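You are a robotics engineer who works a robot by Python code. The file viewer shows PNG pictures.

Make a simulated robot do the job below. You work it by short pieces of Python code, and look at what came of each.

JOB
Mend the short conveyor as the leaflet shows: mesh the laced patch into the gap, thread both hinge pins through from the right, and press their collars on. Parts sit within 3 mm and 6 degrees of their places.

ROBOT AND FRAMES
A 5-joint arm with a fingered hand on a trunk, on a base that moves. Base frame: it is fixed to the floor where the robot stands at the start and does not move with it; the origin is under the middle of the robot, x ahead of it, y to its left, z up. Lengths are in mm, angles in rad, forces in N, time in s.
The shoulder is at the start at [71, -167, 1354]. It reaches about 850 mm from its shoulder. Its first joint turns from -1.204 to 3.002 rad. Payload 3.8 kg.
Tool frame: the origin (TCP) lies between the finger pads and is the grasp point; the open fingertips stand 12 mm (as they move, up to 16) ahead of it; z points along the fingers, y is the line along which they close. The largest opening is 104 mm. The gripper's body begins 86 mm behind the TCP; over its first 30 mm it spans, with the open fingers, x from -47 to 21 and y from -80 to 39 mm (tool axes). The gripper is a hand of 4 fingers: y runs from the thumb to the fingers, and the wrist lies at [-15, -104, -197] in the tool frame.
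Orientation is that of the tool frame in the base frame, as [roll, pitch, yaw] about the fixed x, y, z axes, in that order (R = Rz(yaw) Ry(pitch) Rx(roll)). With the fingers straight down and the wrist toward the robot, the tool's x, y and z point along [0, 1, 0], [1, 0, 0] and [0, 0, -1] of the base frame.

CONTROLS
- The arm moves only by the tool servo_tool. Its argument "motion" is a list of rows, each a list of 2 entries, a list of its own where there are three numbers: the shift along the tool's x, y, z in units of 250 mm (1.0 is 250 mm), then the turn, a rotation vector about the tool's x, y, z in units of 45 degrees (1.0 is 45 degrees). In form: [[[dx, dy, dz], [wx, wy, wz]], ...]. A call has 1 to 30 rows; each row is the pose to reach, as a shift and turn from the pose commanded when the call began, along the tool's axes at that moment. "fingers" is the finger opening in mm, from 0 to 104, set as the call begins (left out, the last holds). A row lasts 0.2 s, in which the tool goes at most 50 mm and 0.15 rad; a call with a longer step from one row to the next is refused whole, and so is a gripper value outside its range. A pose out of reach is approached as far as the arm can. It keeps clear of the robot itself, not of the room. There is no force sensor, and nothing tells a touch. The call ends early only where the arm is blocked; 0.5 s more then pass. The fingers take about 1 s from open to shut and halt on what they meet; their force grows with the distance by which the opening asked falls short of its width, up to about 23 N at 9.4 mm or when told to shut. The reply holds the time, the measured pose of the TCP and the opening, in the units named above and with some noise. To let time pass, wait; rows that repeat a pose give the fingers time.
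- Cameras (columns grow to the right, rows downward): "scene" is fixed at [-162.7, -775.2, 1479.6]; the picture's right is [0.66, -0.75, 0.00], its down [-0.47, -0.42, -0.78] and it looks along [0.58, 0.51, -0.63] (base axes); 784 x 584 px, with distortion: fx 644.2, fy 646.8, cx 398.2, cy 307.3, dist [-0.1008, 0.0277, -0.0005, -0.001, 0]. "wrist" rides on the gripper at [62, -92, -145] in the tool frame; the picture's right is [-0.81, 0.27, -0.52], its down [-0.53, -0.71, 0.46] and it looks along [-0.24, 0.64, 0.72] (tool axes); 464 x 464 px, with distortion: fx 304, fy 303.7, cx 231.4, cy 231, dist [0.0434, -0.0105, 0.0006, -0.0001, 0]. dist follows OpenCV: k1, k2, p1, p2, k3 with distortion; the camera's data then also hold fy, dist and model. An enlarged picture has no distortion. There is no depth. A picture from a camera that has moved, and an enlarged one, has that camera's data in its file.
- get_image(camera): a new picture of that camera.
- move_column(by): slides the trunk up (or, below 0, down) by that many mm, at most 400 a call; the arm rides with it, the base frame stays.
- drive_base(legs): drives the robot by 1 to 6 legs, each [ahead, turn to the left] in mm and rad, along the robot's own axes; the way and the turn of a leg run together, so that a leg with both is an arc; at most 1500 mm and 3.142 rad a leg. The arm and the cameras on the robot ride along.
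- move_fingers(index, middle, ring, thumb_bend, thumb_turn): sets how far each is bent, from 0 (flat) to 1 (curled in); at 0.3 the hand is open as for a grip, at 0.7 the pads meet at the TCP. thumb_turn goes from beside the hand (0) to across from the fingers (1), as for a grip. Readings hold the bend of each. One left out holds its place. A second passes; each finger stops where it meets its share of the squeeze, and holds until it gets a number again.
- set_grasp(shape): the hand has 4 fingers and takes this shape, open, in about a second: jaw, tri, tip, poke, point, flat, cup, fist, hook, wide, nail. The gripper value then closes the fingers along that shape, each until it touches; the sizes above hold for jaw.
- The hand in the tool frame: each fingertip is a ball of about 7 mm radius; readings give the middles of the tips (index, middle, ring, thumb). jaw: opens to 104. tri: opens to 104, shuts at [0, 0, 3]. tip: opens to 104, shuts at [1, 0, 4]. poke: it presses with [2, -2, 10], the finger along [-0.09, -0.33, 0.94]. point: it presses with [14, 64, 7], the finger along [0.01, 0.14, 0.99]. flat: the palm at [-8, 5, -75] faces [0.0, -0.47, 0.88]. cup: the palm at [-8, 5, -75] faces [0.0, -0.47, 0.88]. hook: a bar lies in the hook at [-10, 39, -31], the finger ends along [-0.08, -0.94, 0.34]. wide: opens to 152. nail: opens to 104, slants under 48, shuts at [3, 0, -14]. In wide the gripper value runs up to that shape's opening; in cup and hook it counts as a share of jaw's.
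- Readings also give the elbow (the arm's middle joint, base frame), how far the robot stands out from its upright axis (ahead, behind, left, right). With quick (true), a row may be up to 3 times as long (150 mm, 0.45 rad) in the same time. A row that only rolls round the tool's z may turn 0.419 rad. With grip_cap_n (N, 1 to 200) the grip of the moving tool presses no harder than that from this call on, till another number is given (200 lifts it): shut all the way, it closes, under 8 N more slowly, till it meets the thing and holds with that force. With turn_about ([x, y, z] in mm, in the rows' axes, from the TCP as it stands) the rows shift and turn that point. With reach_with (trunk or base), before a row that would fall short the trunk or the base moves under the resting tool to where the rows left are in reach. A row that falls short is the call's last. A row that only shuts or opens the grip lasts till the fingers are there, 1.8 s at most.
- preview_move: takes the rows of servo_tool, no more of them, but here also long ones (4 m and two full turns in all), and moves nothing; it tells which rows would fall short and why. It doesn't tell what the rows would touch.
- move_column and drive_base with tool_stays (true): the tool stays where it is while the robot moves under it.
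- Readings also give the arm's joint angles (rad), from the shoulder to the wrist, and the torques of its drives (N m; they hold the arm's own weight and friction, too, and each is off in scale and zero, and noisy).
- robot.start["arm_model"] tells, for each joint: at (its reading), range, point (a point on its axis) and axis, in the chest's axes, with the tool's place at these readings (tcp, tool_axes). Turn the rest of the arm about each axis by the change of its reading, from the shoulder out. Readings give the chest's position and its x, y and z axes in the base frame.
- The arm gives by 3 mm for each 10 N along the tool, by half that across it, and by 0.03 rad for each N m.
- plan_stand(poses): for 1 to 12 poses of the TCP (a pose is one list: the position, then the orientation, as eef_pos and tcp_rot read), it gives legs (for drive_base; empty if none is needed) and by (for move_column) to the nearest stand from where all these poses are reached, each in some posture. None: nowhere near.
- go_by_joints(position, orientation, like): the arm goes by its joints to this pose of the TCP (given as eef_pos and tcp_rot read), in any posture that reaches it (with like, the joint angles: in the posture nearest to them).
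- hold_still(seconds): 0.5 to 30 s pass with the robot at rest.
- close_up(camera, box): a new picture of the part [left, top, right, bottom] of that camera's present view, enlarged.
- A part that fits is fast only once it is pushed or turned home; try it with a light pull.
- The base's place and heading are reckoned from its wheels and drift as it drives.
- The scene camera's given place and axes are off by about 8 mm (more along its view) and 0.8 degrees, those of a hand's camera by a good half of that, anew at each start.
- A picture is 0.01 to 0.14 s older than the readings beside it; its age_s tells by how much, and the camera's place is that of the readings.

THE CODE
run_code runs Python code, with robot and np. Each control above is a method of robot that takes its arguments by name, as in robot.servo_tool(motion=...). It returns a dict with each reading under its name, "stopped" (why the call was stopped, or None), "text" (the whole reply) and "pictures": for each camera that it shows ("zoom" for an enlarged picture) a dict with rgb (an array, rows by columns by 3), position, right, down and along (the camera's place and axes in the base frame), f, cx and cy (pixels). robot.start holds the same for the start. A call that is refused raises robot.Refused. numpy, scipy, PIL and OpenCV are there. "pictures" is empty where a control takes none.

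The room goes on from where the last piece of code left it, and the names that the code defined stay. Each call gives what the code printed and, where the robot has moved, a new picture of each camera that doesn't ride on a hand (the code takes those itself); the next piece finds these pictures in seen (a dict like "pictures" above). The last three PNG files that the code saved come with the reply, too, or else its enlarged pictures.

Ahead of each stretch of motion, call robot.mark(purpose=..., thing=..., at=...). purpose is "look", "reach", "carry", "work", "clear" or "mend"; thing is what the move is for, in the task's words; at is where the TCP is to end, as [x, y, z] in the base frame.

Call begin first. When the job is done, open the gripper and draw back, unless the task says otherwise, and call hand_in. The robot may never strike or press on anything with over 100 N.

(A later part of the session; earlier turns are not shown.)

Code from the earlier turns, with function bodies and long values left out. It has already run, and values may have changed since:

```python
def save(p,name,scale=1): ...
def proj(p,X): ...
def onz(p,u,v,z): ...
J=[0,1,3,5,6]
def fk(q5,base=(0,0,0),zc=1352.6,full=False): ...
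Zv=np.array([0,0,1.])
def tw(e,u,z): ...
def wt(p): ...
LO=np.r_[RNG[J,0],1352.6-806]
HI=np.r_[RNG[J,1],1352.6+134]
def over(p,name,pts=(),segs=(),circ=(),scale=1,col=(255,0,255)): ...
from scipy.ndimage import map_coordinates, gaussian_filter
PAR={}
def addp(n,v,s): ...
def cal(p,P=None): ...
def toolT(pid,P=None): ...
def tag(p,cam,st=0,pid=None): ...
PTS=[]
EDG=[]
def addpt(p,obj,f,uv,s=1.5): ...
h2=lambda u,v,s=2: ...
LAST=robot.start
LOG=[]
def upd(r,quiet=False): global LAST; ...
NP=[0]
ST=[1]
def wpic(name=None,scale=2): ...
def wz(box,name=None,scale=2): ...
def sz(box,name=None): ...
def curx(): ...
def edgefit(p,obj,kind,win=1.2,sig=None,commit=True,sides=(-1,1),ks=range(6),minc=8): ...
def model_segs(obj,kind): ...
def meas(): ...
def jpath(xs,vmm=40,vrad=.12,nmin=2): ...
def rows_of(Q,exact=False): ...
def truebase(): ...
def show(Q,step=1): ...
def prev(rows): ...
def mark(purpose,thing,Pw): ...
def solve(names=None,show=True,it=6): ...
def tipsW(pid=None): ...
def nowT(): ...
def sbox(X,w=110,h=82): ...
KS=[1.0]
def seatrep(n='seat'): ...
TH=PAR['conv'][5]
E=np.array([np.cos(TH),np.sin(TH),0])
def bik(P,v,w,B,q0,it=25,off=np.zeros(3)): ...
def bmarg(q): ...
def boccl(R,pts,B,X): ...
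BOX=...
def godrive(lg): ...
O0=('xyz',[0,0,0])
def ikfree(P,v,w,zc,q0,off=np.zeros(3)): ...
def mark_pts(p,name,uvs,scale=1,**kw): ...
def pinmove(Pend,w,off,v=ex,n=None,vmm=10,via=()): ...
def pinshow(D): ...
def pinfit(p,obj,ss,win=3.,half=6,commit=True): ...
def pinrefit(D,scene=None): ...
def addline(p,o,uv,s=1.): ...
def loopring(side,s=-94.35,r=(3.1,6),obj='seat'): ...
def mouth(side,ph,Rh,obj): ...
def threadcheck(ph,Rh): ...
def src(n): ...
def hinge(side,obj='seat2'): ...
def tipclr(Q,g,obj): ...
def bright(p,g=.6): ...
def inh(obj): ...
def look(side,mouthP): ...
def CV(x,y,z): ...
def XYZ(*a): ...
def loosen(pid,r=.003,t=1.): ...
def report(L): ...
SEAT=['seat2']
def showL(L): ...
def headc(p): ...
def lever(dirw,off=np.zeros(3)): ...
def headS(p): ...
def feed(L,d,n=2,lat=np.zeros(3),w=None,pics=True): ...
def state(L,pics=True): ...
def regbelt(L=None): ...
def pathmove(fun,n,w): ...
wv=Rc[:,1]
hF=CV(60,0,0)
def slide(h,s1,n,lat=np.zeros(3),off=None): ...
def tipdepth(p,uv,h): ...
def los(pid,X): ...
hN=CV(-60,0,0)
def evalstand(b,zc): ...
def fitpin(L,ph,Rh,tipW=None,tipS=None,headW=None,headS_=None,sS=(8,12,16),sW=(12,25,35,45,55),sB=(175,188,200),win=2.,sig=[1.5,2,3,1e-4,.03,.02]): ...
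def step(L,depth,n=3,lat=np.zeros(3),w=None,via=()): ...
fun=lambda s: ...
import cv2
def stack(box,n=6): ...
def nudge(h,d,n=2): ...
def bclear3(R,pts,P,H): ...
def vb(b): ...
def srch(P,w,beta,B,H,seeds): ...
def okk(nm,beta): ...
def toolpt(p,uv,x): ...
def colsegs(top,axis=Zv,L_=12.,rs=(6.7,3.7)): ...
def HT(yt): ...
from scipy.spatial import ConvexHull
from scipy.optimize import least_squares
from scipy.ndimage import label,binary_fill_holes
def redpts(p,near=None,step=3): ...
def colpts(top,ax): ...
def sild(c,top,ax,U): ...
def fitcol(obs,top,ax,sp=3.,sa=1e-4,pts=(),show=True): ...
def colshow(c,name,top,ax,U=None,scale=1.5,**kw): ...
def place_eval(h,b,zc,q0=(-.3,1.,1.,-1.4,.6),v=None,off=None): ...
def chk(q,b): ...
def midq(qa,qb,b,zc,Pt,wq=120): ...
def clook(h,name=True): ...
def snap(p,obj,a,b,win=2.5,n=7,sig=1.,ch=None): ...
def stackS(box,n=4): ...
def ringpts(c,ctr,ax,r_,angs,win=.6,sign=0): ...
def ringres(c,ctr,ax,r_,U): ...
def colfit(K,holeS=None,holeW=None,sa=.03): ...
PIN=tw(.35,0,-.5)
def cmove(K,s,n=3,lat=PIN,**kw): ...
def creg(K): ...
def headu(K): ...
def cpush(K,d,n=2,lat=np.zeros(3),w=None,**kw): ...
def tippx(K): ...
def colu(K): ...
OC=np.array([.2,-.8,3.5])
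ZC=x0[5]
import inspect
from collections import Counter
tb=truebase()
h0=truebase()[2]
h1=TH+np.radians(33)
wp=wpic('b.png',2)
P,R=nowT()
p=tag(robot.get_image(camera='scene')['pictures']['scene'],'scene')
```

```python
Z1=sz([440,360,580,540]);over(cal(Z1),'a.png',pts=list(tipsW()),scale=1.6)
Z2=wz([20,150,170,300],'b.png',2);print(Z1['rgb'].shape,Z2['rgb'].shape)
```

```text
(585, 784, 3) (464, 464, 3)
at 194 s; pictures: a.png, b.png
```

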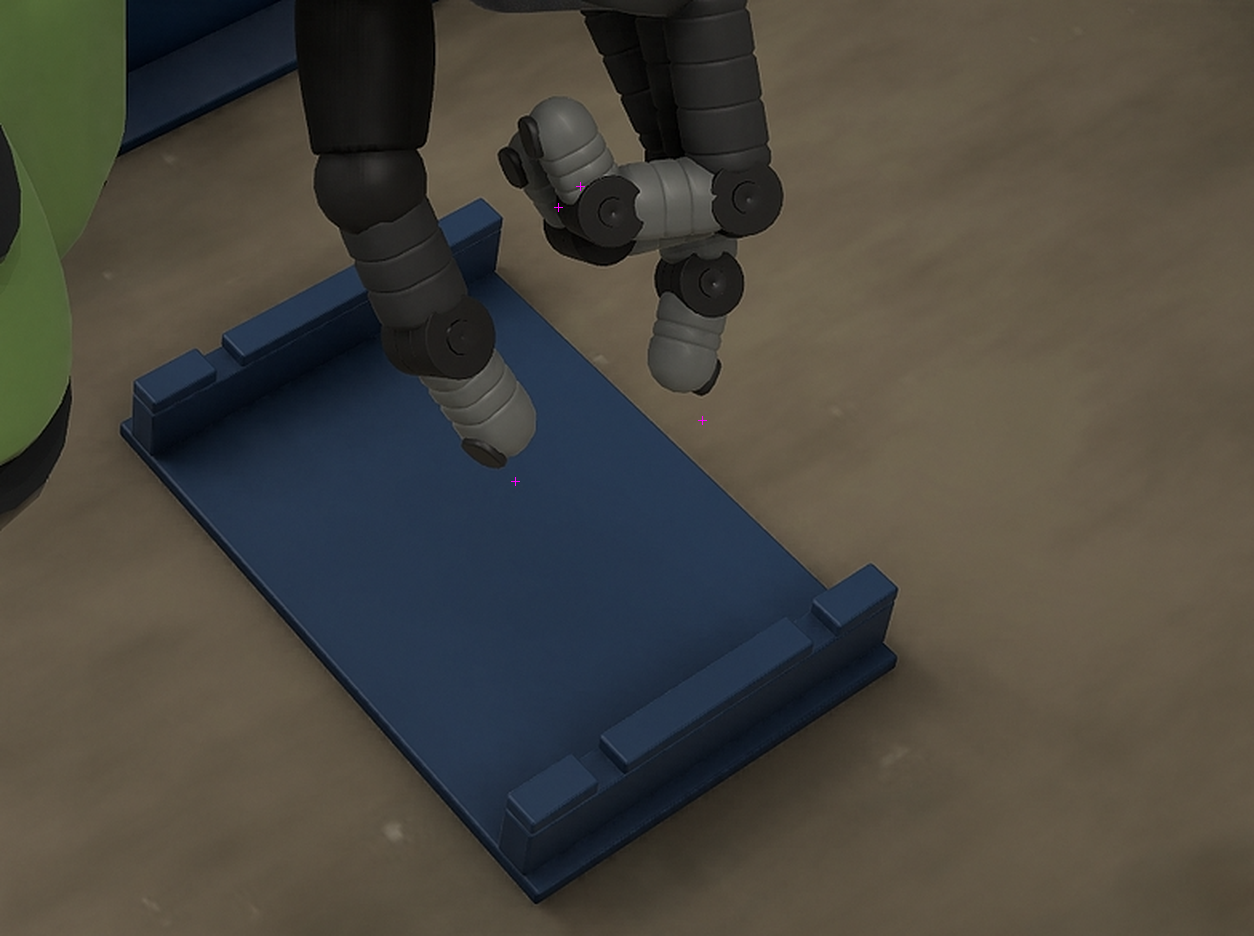

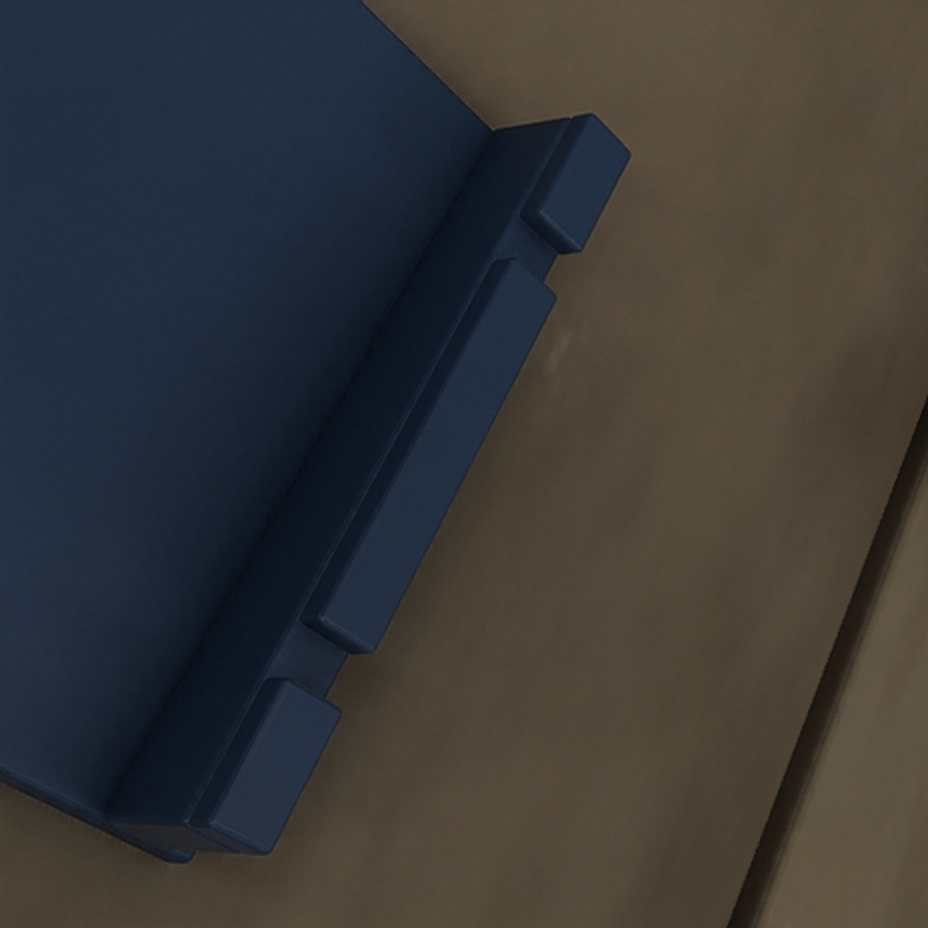

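```python
pid=NP[0];ft=LAST['fingertips']
for i,uv in ((0,(682,360)),(3,(503,428)),(2,(562,128))): addpt(Z1,('tool',pid),XYZ(*ft[i]),h2(*uv,1.6),2.5)
prs=[((897,590),(631,153)),((871,565),(591,114)),((531,826),(268,853)),((508,797),(209,825))]
for i,(a,b) in enumerate(prs):
    X=onz(cal(Z1),*h2(*a,1.6),807);addp('rk%d'%i,[*X,0,0,0],[3,3,1.5,1e-3,1e-3,1e-3]);addpt(Z1,'rk%d'%i,O0,h2(*a,1.6),1.5);addpt(Z2,'rk%d'%i,O0,h2(*b),1.5)
solve(['st5','pn%d'%pid]+['rk%d'%i for i in range(4)],show=['st5','pn%d'%pid])
print([wt(PAR['rk%d'%i][:3]).round(1) for i in range(4)])
tb=truebase();print(wt([tb[0],tb[1],0]),np.degrees(tb[2]-TH),wt(nowT()[0]))
over(cal(Z1),'a.png',pts=list(tipsW())+[PAR['rk%d'%i][:3] for i in range(4)],scale=1.2)
```

```text
rms 0.43 n 22 max 1.1
st5 [-1.8362, -3.4475, 0.0078] +- [4.325, 4.16, 0.01]
pn84 [0.0006, 0.0008, 0.0001, -0.0007, 0.0012, -0.0986] +- [0.002, 0.002, 0.002, 0.6, 0.6, 0.518]
[array([ 516.6, -498.5,  807.4]), array([ 516.6, -489.5,  807.1]), array([ 397.6, -498.4,  807.3]), array([ 397.6, -489.5,  807.2])]
[-101.147 -188.634    0.   ] 31.618838886465298 [ 399.454 -490.519  955.417]
at 194 s; pictures: a.png
```

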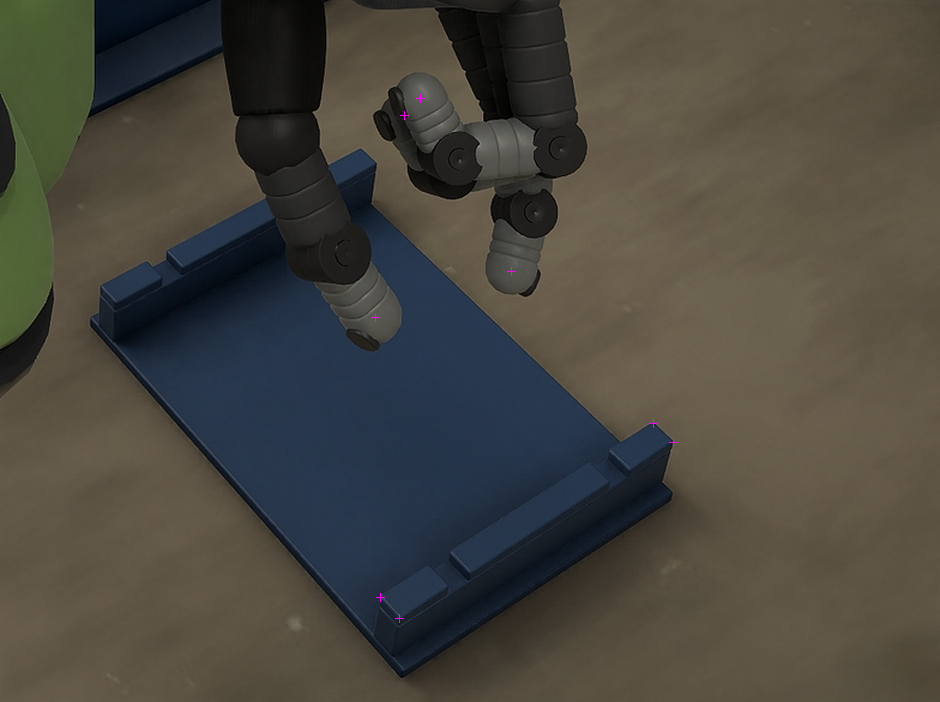

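```python
OI=np.array(LAST['fingertips'][0],float);print(OI,LAST['fingertips'])
OI=np.array([.2,20.9,4.0])
zc=curx()[5];tb=truebase();B=np.array([[*tb,zc]])
for a in (0,10,20,30):
    VP=np.array([np.cos(np.radians(a)),0,np.sin(np.radians(a))]);q=np.array([-.51,.57,2.01,-.72,1.16])
    for s in(-135,-114.5):
        qq,err,R_,pts,p=bik(hN+wv*s+PIN,VP,wv,B,q,it=30,off=OI);q=qq[0];ca,ch=bclear3(R_,pts,p,HT(20))
        th=p[0]+R_[0]@np.array([0,-22,3.7])
        print(a,s,q.round(2),err.round(2),bmarg(qq).round(2),ca.round(),ch.round(1),'thumb',wt(th-hN).round(1),'y',wt(R_[0][:,1]).round(2),'z',wt(R_[0][:,2]).round(2),'occ',boccl(R_,pts,B,hN-wv*107).round(),boccl(R_,pts,B,hN+wv*118).round())
```

```text
[ 0.3 21.1  3.8] [[0.3, 21.1, 3.8], [-7.2, -4.0, -48.8], [-25.1, -7.0, -56.0], [-0.1, -22.1, 3.7]]
0 -135 [-0.28  0.43  2.03 -1.27  0.78] [0.] [0.48] [160.] [6.7] thumb [ -42.6 -135.2    1.4] y [ 1.   -0.   -0.04] z [-0.04  0.   -1.  ] occ [12.] [-37.]
0 -114.5 [-0.21  0.36  2.01 -1.34  0.71] [0.] [0.5] [161.] [-3.9] thumb [ -42.4 -114.7    3.4] y [ 1.   -0.   -0.08] z [-0.08  0.   -1.  ] occ [28.] [-21.]
10 -135 [-0.42  0.51  2.03 -0.95  0.97] [0.] [0.48] [152.] [9.6] thumb [ -42.5 -135.2   -3.7] y [ 1.   -0.    0.08] z [ 0.08  0.17 -0.98] occ [-7.] [-12.]
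10 -114.5 [-0.36  0.43  2.03 -1.01  0.9 ] [0.] [0.49] [147.] [-2.1] thumb [ -42.6 -114.7   -2.9] y [ 1.   -0.    0.06] z [ 0.06  0.17 -0.98] occ [9.] [-24.]
20 -135 [-0.51  0.58  1.97 -0.66  1.15] [0.] [0.54] [151.] [12.1] thumb [ -42.2 -135.3   -6.6] y [ 0.99 -0.    0.15] z [ 0.14  0.34 -0.93] occ [-19.] [24.]
20 -114.5 [-0.46  0.5   1.98 -0.7   1.07] [0.] [0.54] [139.] [-1.4] thumb [ -42.2 -114.8   -6.7] y [ 0.99 -0.    0.15] z [ 0.14  0.34 -0.93] occ [-6.] [15.]
30 -135 [-0.56  0.63  1.88 -0.37  1.29] [0.] [0.6] [155.] [14.4] thumb [ -41.9 -135.3   -8.2] y [ 0.98 -0.    0.18] z [ 0.16  0.5  -0.85] occ [-14.] [60.]
30 -114.5 [-0.52  0.55  1.89 -0.4   1.2 ] [0.] [0.63] [139.] [-1.4] thumb [ -41.7 -114.8   -9.1] y [ 0.98 -0.    0.2 ] z [ 0.18  0.5  -0.85] occ [-12.] [52.]
at 194 s; pictures: none, as the robot has not moved
```

```python
VP=np.array([np.cos(np.radians(20)),0,np.sin(np.radians(20))])
xa,err,R_,p_=ikfree(hN-wv*135+PIN,VP,wv,zc,[-.51,.58,1.97,-.66,1.15],off=OI)
xv,err2,_,_=ikfree(hN-wv*185+PIN+Zv*12,VP,wv,zc,xa,off=OI)
Q=jpath([xv,xa]);show(Q,2);rows=rows_of(Q,exact=True);print(len(rows),prev(rows))
print([chk(q[:5],truebase()) for q in Q])
```

```text
[  -0.53    0.99    2.03   -1.51    1.05 1384.5 ] [ 406. -477.  947.] z [-0.07 -0.53 -0.84] x [ 0.14  0.83 -0.54] clr 135
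[  -0.57    0.98    2.02   -1.26    1.17 1384.5 ] [ 418. -435.  929.] z [ 0.04 -0.34 -0.94] x [ 0.1   0.94 -0.33] clr 121
[  -0.6     0.97    2.02   -1.      1.3  1384.5 ] [ 421. -384.  918.] z [ 0.11 -0.09 -0.99] x [ 0.03  1.   -0.09] clr 112
[  -0.63    0.95    2.01   -0.78    1.38 1384.5 ] [ 414. -342.  915.] z [ 0.12  0.12 -0.98] x [-0.04  0.99  0.12] clr 102
[  -0.64    0.91    2.     -0.65    1.41 1384.5 ] [ 404. -315.  913.] z [ 0.12  0.26 -0.96] x [-0.07  0.97  0.25] clr 77
[  -0.64    0.86    1.99   -0.59    1.42 1384.5 ] [ 393. -303.  906.] z [ 0.11  0.32 -0.94] x [-0.06  0.95  0.32] clr 64
[  -0.61    0.77    1.98   -0.6     1.36 1384.5 ] [ 386. -290.  896.] z [ 0.11  0.35 -0.93] x [-0.03  0.94  0.34] clr 50
[  -0.51    0.58    1.97   -0.66    1.15 1384.5 ] [ 387. -250.  888.] z [ 0.14  0.34 -0.93] x [-0.05  0.94  0.34] clr 9
15 every row is in reach
[([406.0, -477.0, 945.0], 226, 124), ([413.0, -458.0, 935.0], 225, 115), ([418.0, -435.0, 927.0], 223, 106), ([421.0, -409.0, 920.0], 221, 100), ([421.0, -384.0, 916.0], 219, 95), ([418.0, -361.0, 914.0], 217, 93), ([414.0, -342.0, 913.0], 215, 92), ([409.0, -326.0, 912.0], 212, 85), ([404.0, -315.0, 911.0], 208, 74), ([398.0, -307.0, 908.0], 204, 66), ([393.0, -303.0, 904.0], 200, 61), ([388.0, -300.0, 900.0], 196, 58), ([386.0, -290.0, 894.0], 184, 49), ([387.0, -268.0, 889.0], 164, 27), ([387.0, -250.0, 886.0], 149, 10)]
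at 194 s; pictures: scene
```

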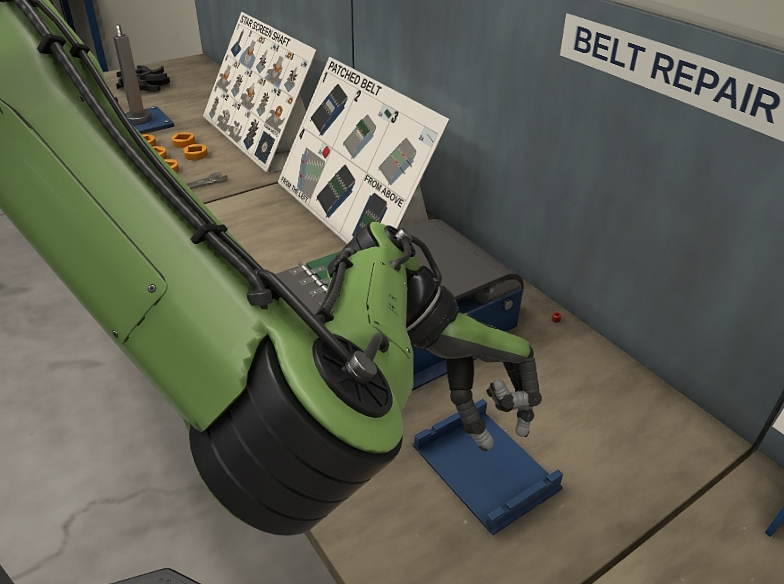

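```python
Q=jpath([xa]);c_=[chk(q[:5],truebase()) for q in Q];print(c_);rows=rows_of(Q,exact=True);print(len(rows),prev(rows))
if min(c[2] for c in c_[:-1])>12:
    mark('reach','near hinge pin',fk(xa[:5],truebase(),xa[5])[0]);upd(robot.servo_tool(motion=rows))
    wp=wpic();pid=NP[0];over(cal(wp),'b.png',pts=[hN-wv*106.1,hN-wv*113.6,tipsW()[0]],scale=2)
    Sh=sz(sbox(hN-wv*118,80,60));over(cal(Sh),'a.png',pts=[hN-wv*106.1,hN-wv*113.6]+list(tipsW()),scale=1.5)
    print(wt(tipsW()[0]-hN))
```

```text
[([400.0, -480.0, 944.0], 224, 124), ([400.0, -464.0, 932.0], 218, 111), ([400.0, -443.0, 918.0], 211, 97), ([400.0, -417.0, 904.0], 202, 84), ([399.0, -389.0, 893.0], 193, 72), ([397.0, -359.0, 885.0], 184, 64), ([395.0, -330.0, 880.0], 175, 60), ([393.0, -303.0, 879.0], 166, 60), ([391.0, -280.0, 881.0], 159, 38), ([389.0, -262.0, 883.0], 153, 20), ([387.0, -250.0, 886.0], 149, 10)]
11 every row is in reach
t 196.4 stop None tcp(e,u,z) [ 389.5 -247.4  887.8] rot [2.983, -0.346, 1.365] gap 28.9 
  q [-0.51, 0.578, 0.0, 1.977, 0.0, -0.654, 1.145] chest [-140.7, -152.7, 1383.7] base [-141.0, -154.4, 0.29] 
  tips [[0.3, 21.1, 3.8], [-7.2, -4.0, -48.8], [-25.1, -7.0, -56.0], [-0.1, -22.1, 3.7]] bend [0.59, 0.93, 0.95, 0.59, 1.0] tq [0.75, 5.2, 0.2, 5.9, 0.0, 0.45, -0.01]
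[   1.651 -133.314   -1.323]
at 196 s; pictures: scene, b.png, a.png
```

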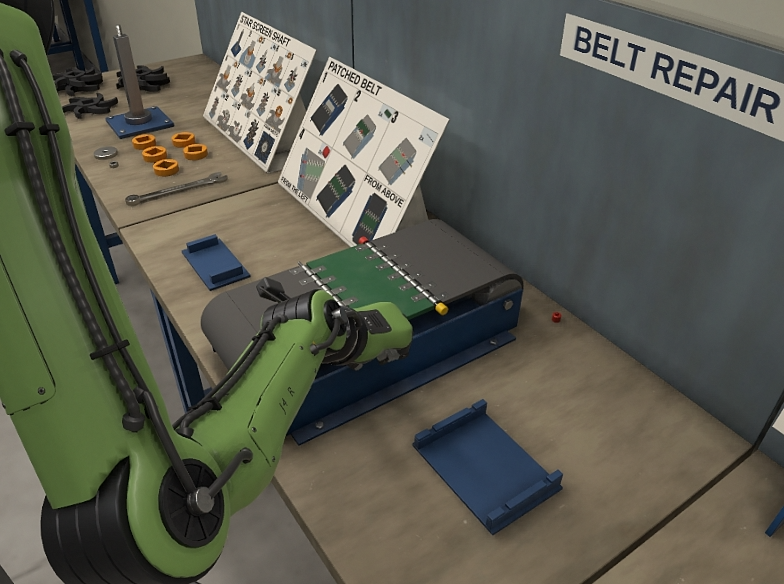

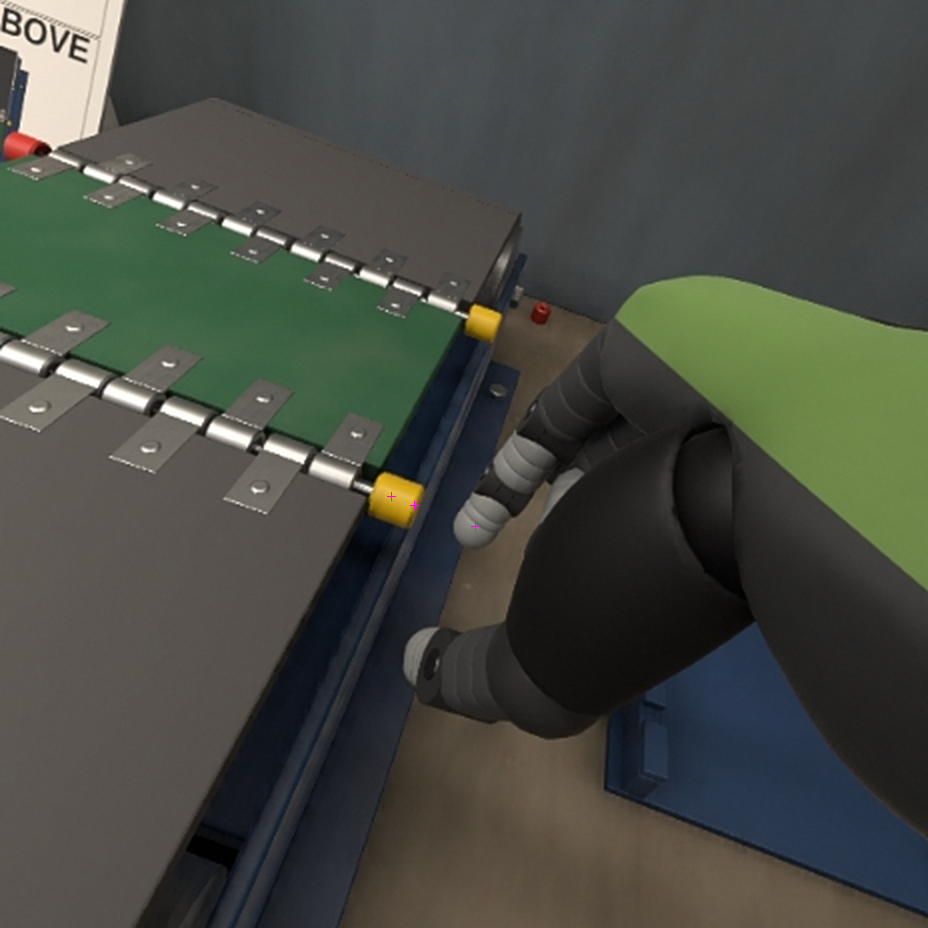

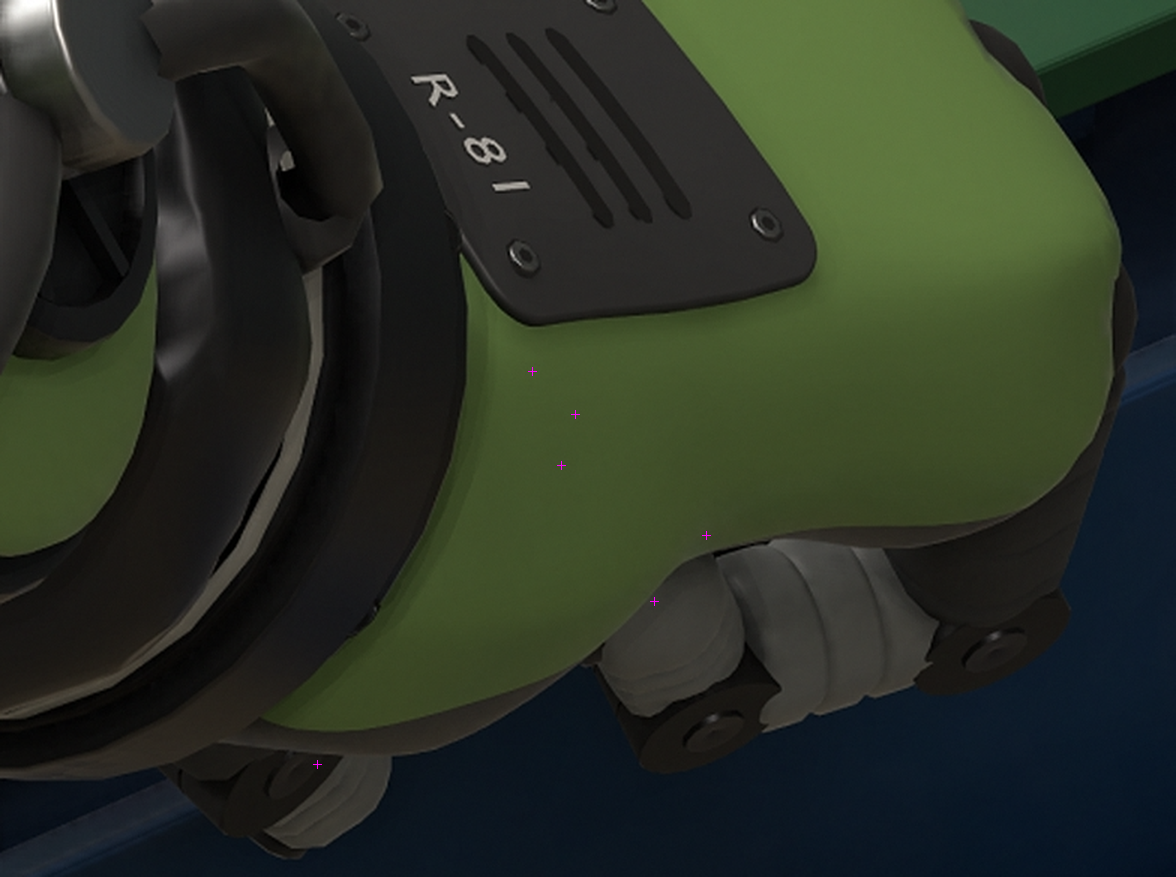

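```python
pid=NP[0];loosen(pid,.003,1.);Zs=[wz(b) for b in ([0,130,130,260],[100,170,230,300],[140,100,260,220],[40,60,160,180])]
Zc2=wz([240,126,300,186]);print(PAR['seat3'].round(4),PAR['conv'].round(4))
addp('seat4',PAR['seat3'],[1,1,.3,.003,.003,.01])
for w in (3,2,1.2):
    EDG[:]=[e for e in EDG if not any(e[0] is z for z in Zs)]
    n=sum(len(edgefit(z,'conv','b',win=w)) for z in Zs);m=sum(len(edgefit(z,'seat4','p',win=w)) for z in Zs)
    solve(['pn%d'%pid,'st5','seat4'],show=['pn%d'%pid,'st5','seat4'] if w<1.5 else False);print(n,m)
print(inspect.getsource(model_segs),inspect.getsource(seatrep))
over(cal(Zs[1]),'a.png',pts=[hN-wv*106.1,hN-wv*113.6,tipsW()[0]],segs=model_segs('conv','b')+model_segs('seat4','p'),scale=2)
over(cal(Zc2),'b.png',pts=[PAR['col2'][:3]],scale=1.5)
print(wt(tipsW()[0]-hN),wt(PAR['seat4'][:3]-PAR['conv'][:3]),np.degrees(PAR['seat4'][3:]-PAR['conv'][3:]))
```

```text
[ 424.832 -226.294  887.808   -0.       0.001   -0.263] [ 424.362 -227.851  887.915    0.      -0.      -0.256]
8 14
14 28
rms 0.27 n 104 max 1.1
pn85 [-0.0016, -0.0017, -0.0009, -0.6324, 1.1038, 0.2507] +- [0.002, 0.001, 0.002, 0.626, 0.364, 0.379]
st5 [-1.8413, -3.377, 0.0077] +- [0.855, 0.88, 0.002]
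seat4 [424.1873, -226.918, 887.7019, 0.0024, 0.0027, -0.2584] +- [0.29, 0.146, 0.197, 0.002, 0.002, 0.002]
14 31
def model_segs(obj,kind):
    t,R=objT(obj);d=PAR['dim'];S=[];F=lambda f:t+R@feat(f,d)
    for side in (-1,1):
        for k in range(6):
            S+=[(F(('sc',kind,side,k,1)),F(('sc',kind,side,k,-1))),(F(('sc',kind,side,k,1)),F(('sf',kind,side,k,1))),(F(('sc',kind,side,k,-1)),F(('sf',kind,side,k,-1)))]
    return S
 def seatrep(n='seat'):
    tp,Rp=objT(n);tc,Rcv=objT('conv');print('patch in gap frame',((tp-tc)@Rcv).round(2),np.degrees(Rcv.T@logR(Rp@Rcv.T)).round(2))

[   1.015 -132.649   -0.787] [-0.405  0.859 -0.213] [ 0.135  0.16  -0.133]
at 196 s; pictures: a.png, b.png
```

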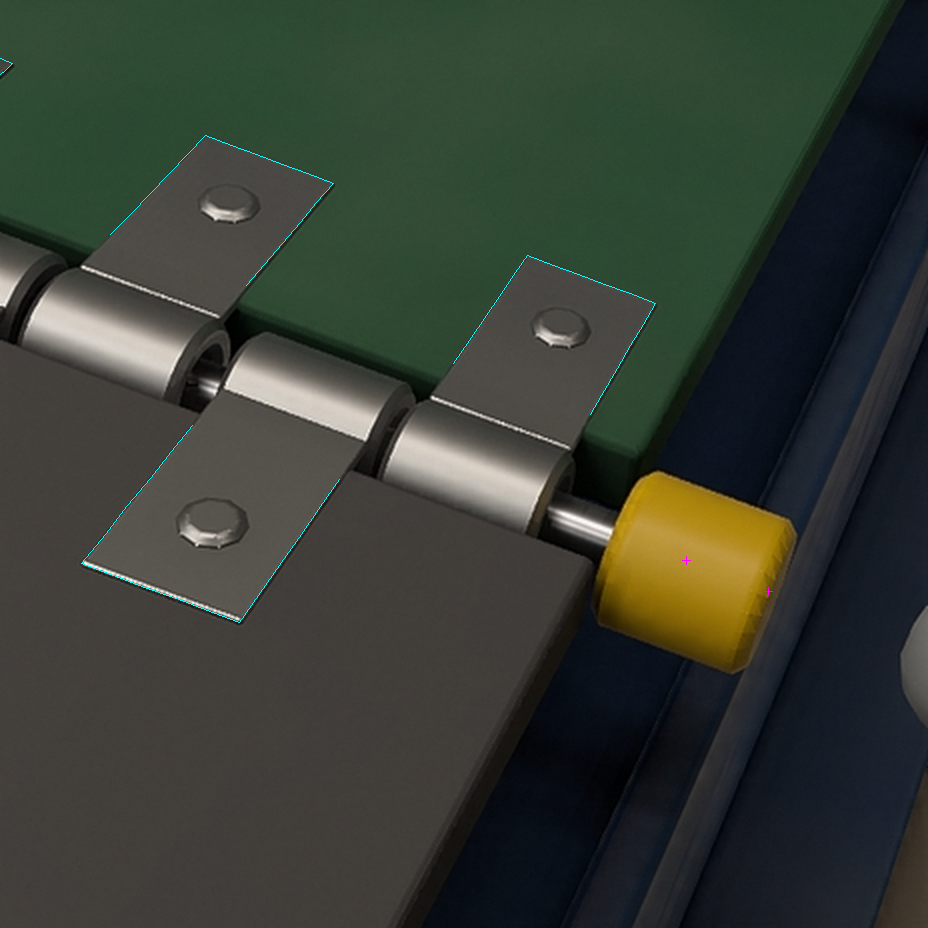

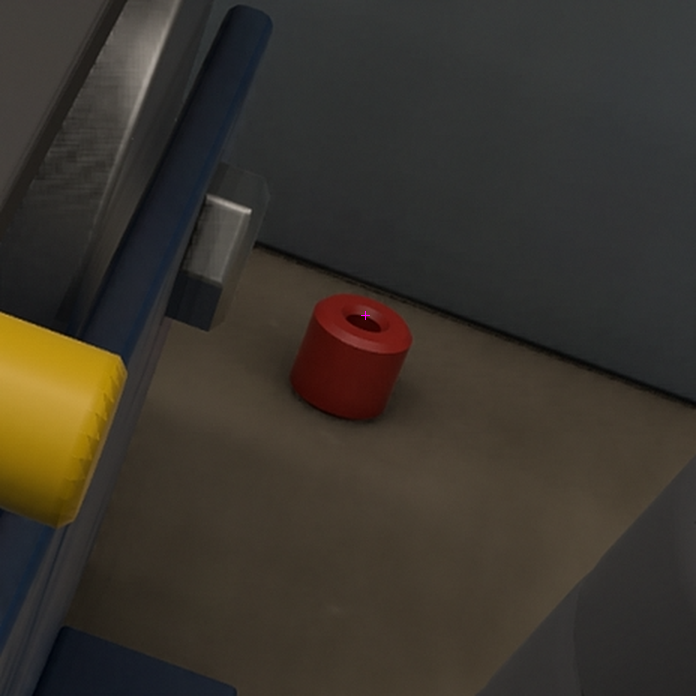

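```python
print(PAR['dim'].round(2));SEAT[0]='seat4'
Zh=wz([165,215,255,305]);c=cal(Zh)
def cyl(c0_,ax,r,L,ch=0):
    x=np.cross(ax,[.3,.5,.1]);x/=np.linalg.norm(x);y=np.cross(ax,x);t=np.linspace(0,2*np.pi,48,endpoint=False);ring=np.outer(np.cos(t),x)+np.outer(np.sin(t),y)
    return np.vstack([c0_+ax*s+rr*ring for s,rr in((-L/2,r-ch),(-L/2+ch,r),(L/2-ch,r),(L/2,r-ch))])
def headfit(p,h,s0=-106,lat=False):
    a=gaussian_filter(p['rgb'].astype(float),(.7,.7,0));m=(a[...,0]>35)&(a[...,2]<.42*a[...,0])&(a[...,1]>.55*a[...,0])&(a[...,1]<.92*a[...,0]);c=cal(p)
    lb,n=label(m);u,v=proj(c,h+wv*s0)[0].round().astype(int);m=binary_fill_holes(lb==lb[v,u]);U=max(cv2.findContours(m.astype(np.uint8),cv2.RETR_EXTERNAL,cv2.CHAIN_APPROX_NONE)[0],key=len)[::3,0].astype(float)
    def res(v):
        q=proj(c,cyl(h+wv*v[0]+PIN+E*v[1],wv,7.,15.,1.));eq=ConvexHull(q).equations;return (U@eq[:,:2].T+eq[:,2]).max(1)+.5
    o=least_squares(res,[s0,0],loss='cauchy',f_scale=1.);return o.x.round(2),np.median(np.abs(o.fun)).round(2)
print(headfit(Zh,hN));Zf=wz([210,130,270,190]);print(headfit(Zf,hF,-108))
s=headfit(Zh,hN)[0];Pq=cyl(hN+wv*s[0]+PIN+E*s[1],wv,7,15,1.);hh=ConvexHull(proj(c,Pq)).vertices
over(c,'a.png',segs=[(Pq[i],Pq[j]) for i,j in zip(hh,np.roll(hh,1))],pts=[tipsW()[0]],circ=[(tipsW()[0],7)],scale=2)
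St=sz(sbox(hN+wv*105,48,36),'b.png')
```

```text
[ 32.03 120.    18.04   4.63  25.93   6.36   4.42   7.06   3.99  99.79]
(array([-106.22,   -0.65]), np.float64(0.94))
(array([-107.19,   -0.83]), np.float64(0.69))
at 196 s; pictures: a.png, b.png
```

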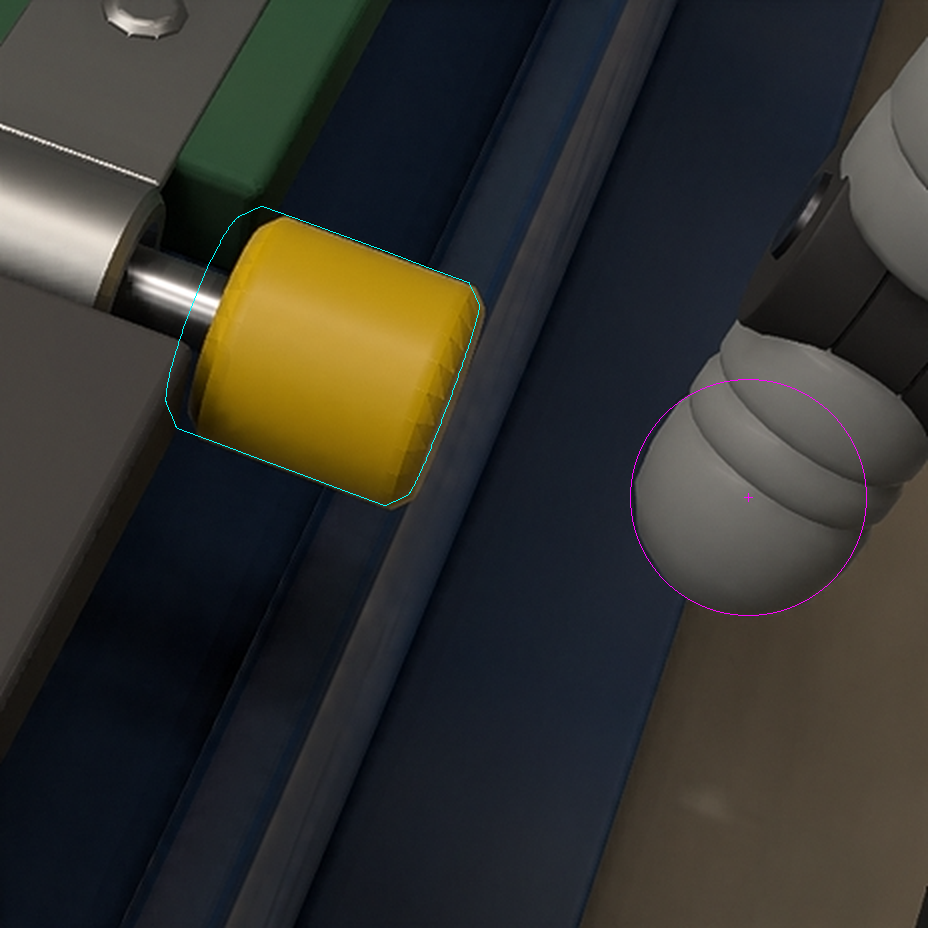

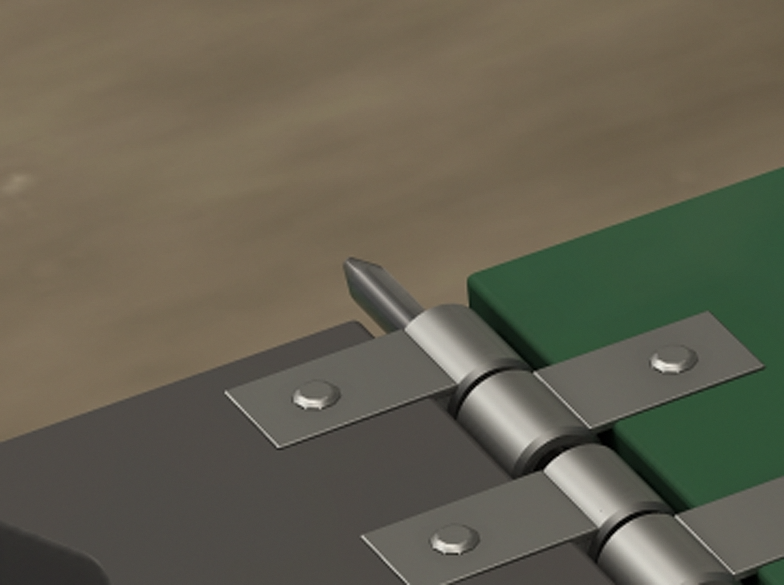

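```python
def pushpin(s,n):
    P,R=nowT();rows,Q=pinmove(hN+wv*s+tw(0,0,-.5),wv,np.array(LAST['fingertips'][0]),v=VP,n=n);P0,_=meas();r=upd(robot.servo_tool(motion=rows),True)
    print('t',r['time_s'],r['stopped'],'moved',wt(meas()[0]-P0).round(1),r['fingertips'][0],np.array(r['joint torques'])[J])
    wp=wpic();pid=NP[0];loosen(pid,.003,1.5);Zs=[wz(b) for b in ([0,130,130,260],[110,170,240,300],[140,100,260,220])]
    for w in (3,2,1.2):
        EDG[:]=[e for e in EDG if not any(e[0] is z for z in Zs)]
        n=sum(len(edgefit(z,'conv','b',win=w)) for z in Zs);solve(['pn%d'%pid],show=False)
    Zh=wz([175,215,265,305]);print('edges',n,'ball',wt(tipsW()[0]-hN).round(2))
    over(cal(Zh),'a.png',pts=[tipsW()[0]]+[hN+wv*k for k in(-113.8,-110,-105,-100)],segs=model_segs('conv','b')+model_segs('seat4','p'),scale=2)
    St=sz(sbox(hN+wv*105,48,36),'b.png');return Zh,St
St0=St
mark('work','near hinge pin',hN-wv*117.8-E*21)
Zh,St=pushpin(-117.8,4)
```

```text
n 4 end [  -0.48    0.52    1.99   -0.69    1.09 1383.7 ] marg 0.53 z [ 0.14  0.34 -0.93]
t 197.6 None moved [-2.4 12.7 -0.1] [0.3, 21.1, 3.8] [0.61 5.3  6.82 0.62 0.1 ]
edges 9 ball [   0.45 -119.35    0.14]
at 198 s; pictures: scene, a.png, b.png
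```

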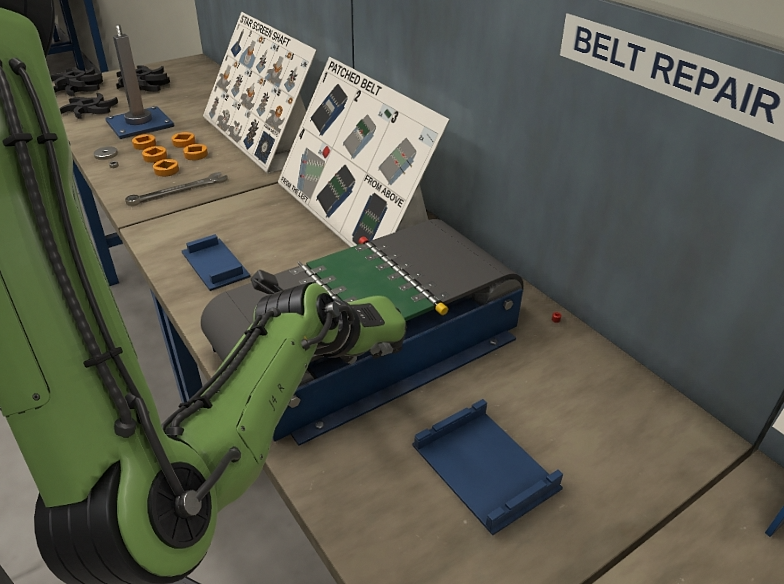

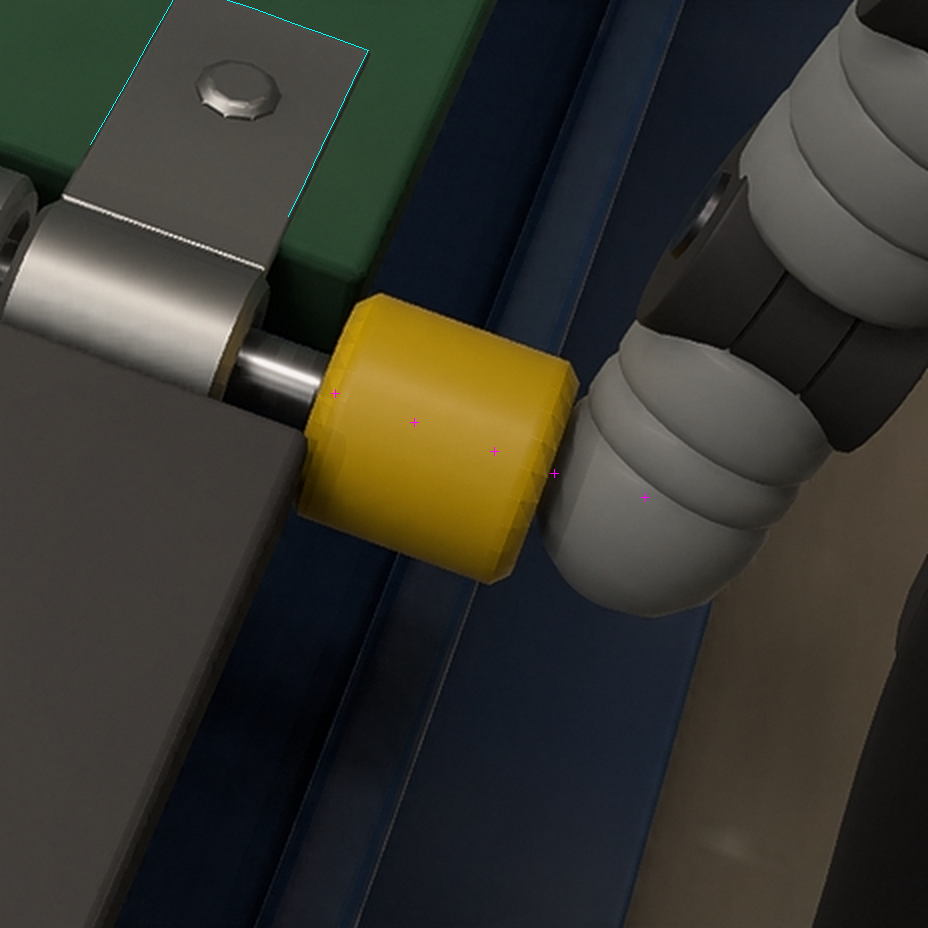

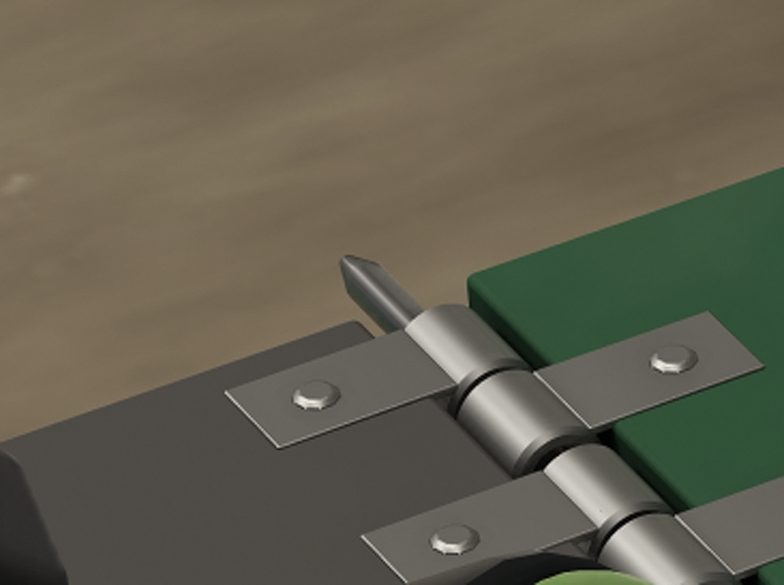

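```python
St1=St;print(tipdepth(St0,(348,259),hN),tipdepth(St1,(344,256),hN))
Zh,St=pushpin(-116.3,2)
```

```text
(np.float64(115.84), np.float64(0.02)) (np.float64(116.68), np.float64(0.1))
n 2 end [  -0.47    0.51    1.99   -0.7     1.08 1383.7 ] marg 0.53 z [ 0.14  0.34 -0.93]
t 198.6 None moved [ 0.7  2.5 -0.4] [-1.2, 21.0, 5.7] [0.69 4.18 7.09 0.99 0.03]
edges 9 ball [   0.56 -118.42   -2.66]
at 199 s; pictures: scene, a.png, b.png
```

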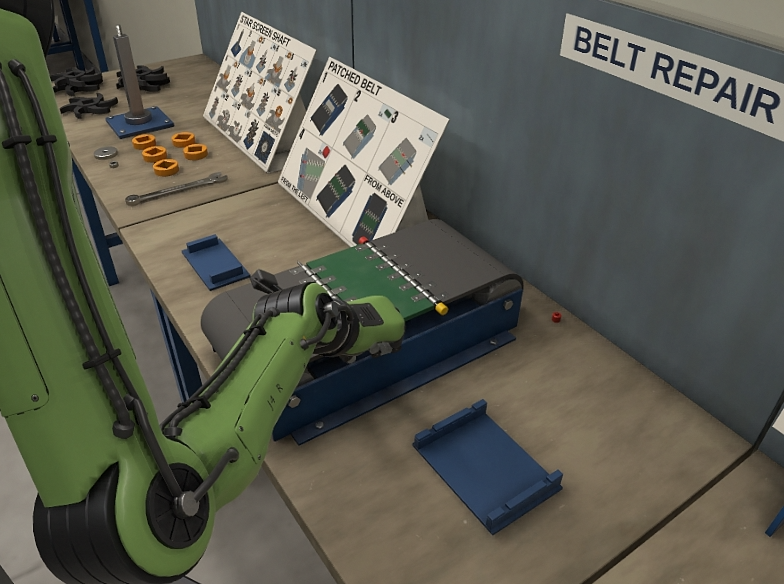

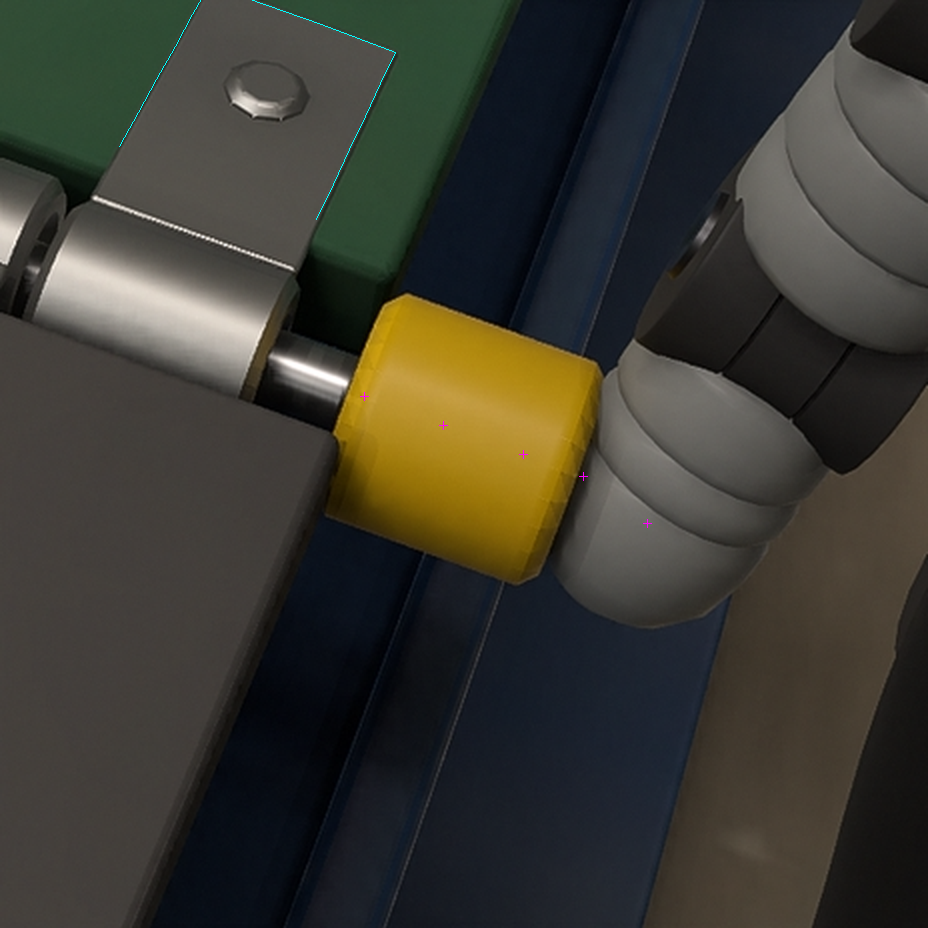

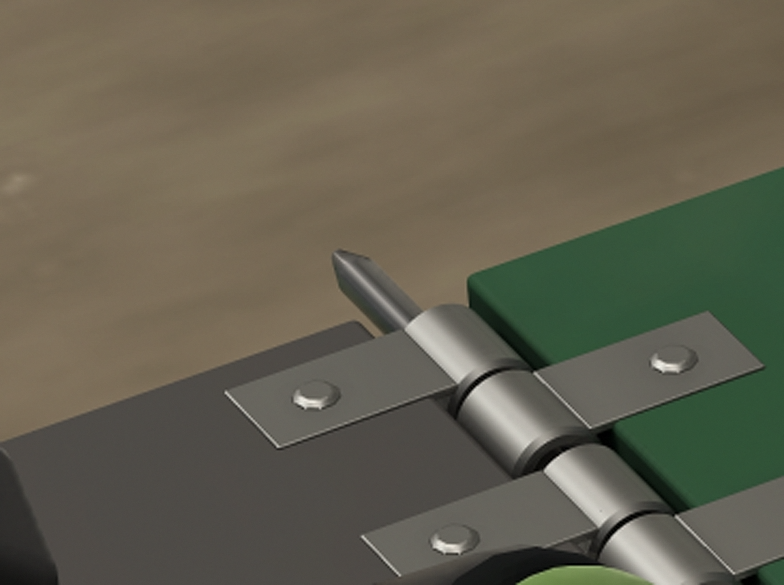

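```python
Ks=sorted([(v['pid'],n) for n,v in globals().items() if isinstance(v,dict) and 'Sh' in v and 'pid' in v])
for pid,n in Ks:
    K=globals()[n]
    try: cu_=colu(K)
    except Exception as e: cu_=None
    try: hu=headu(K)
    except Exception as e: hu=None
    P,R=toolT(pid);print(pid,n,'head',hu,'col',cu_,'tool',wt(P-hF).round(1))
for l in LOG[-22:]: print(l['time_s'],wt(l['eef_pos']).round(1),l.get('finger_gap'),np.array(l['joint torques'])[J])
```

```text
82 K head (np.float64(-108.12), np.float64(0.54)) col (array([113.78,  -0.45]), np.float64(0.07)) tool [  3.2 112.3   0.7]
158.1 [ 623.2 -362.3  832.1] 98.9 [10.63  3.6   6.42  0.69  0.02]
159.6 [ 620.8 -361.8  791.8] 29.6 [10.41  3.82  6.32  0.56 -0.04]
162.2 [ 547.4 -311.4  815.4] 28.4 [9.46 3.55 6.22 0.59 0.03]
163.4 [ 545.1 -313.1  792.7] 28.8 [ 7.6   2.48  5.03  0.33 -0.08]
164.7 [ 544.8 -312.3  791.7] 11.6 [ 8.21  4.14  5.51  0.49 -0.04]
166.2 [ 546.9 -313.1  831. ] 10.5 [9.02 4.03 6.6  0.61 0.05]
169.2 [ 547.1 -312.2 1036.1] 10.5 [ 9.68  3.34  6.76  0.51 -0.01]
172.1 [ 257.7 -553.4  961.8] 8.8 [ 4.79  9.61  4.69 -0.04  0.09]
175.9 [432.8 320.1 960.4] 8.8 [4.84 9.52 4.17 0.08 0.07]
178.5 [526.   46.5 891.2] 9.1 [ 1.54 11.79  2.29 -0.43  0.11]
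179.4 [526.2  35.4 889.8] 9.1 [ 1.57 10.95  1.55 -0.45  0.06]
180.3 [527.3  27.8 889.3] 9.2 [ 1.2  11.38  2.02 -0.44  0.09]
181.7 [528.3  22.7 889.6] 10.1 [ 0.75 11.44  1.35 -0.29  0.11]
182.5 [528.2  19.4 889. ] 10.1 [ 0.83 10.92  1.59 -0.34  0.1 ]
183.4 [528.5  15.1 888.9] 10.2 [ 0.39 10.92  1.73 -0.48  0.1 ]
184.0 [527.6  16.1 889.2] 10.2 [ 1.16 10.73  1.41 -0.44  0.02]
184.9 [528.7  16.2 891.1] 9.2 [ 0.14 10.84  0.23 -0.66 -0.01]
188.6 [403.3 216.4 954.4] 28.9 [ 1.56  7.96  3.12 -0.08  0.02]
193.7 [ 399.7 -490.3  955. ] 28.9 [ 1.14  8.27  3.5  -0.1   0.11]
196.4 [ 389.5 -247.4  887.8] 28.9 [ 0.75  5.2   5.9   0.45 -0.01]
197.6 [ 387.1 -234.7  887.7] 28.9 [0.61 5.3  6.82 0.62 0.1 ]
198.6 [ 387.8 -232.2  887.3] 24.5 [0.69 4.18 7.09 0.99 0.03]
at 199 s; pictures: none, as the robot has not moved
```

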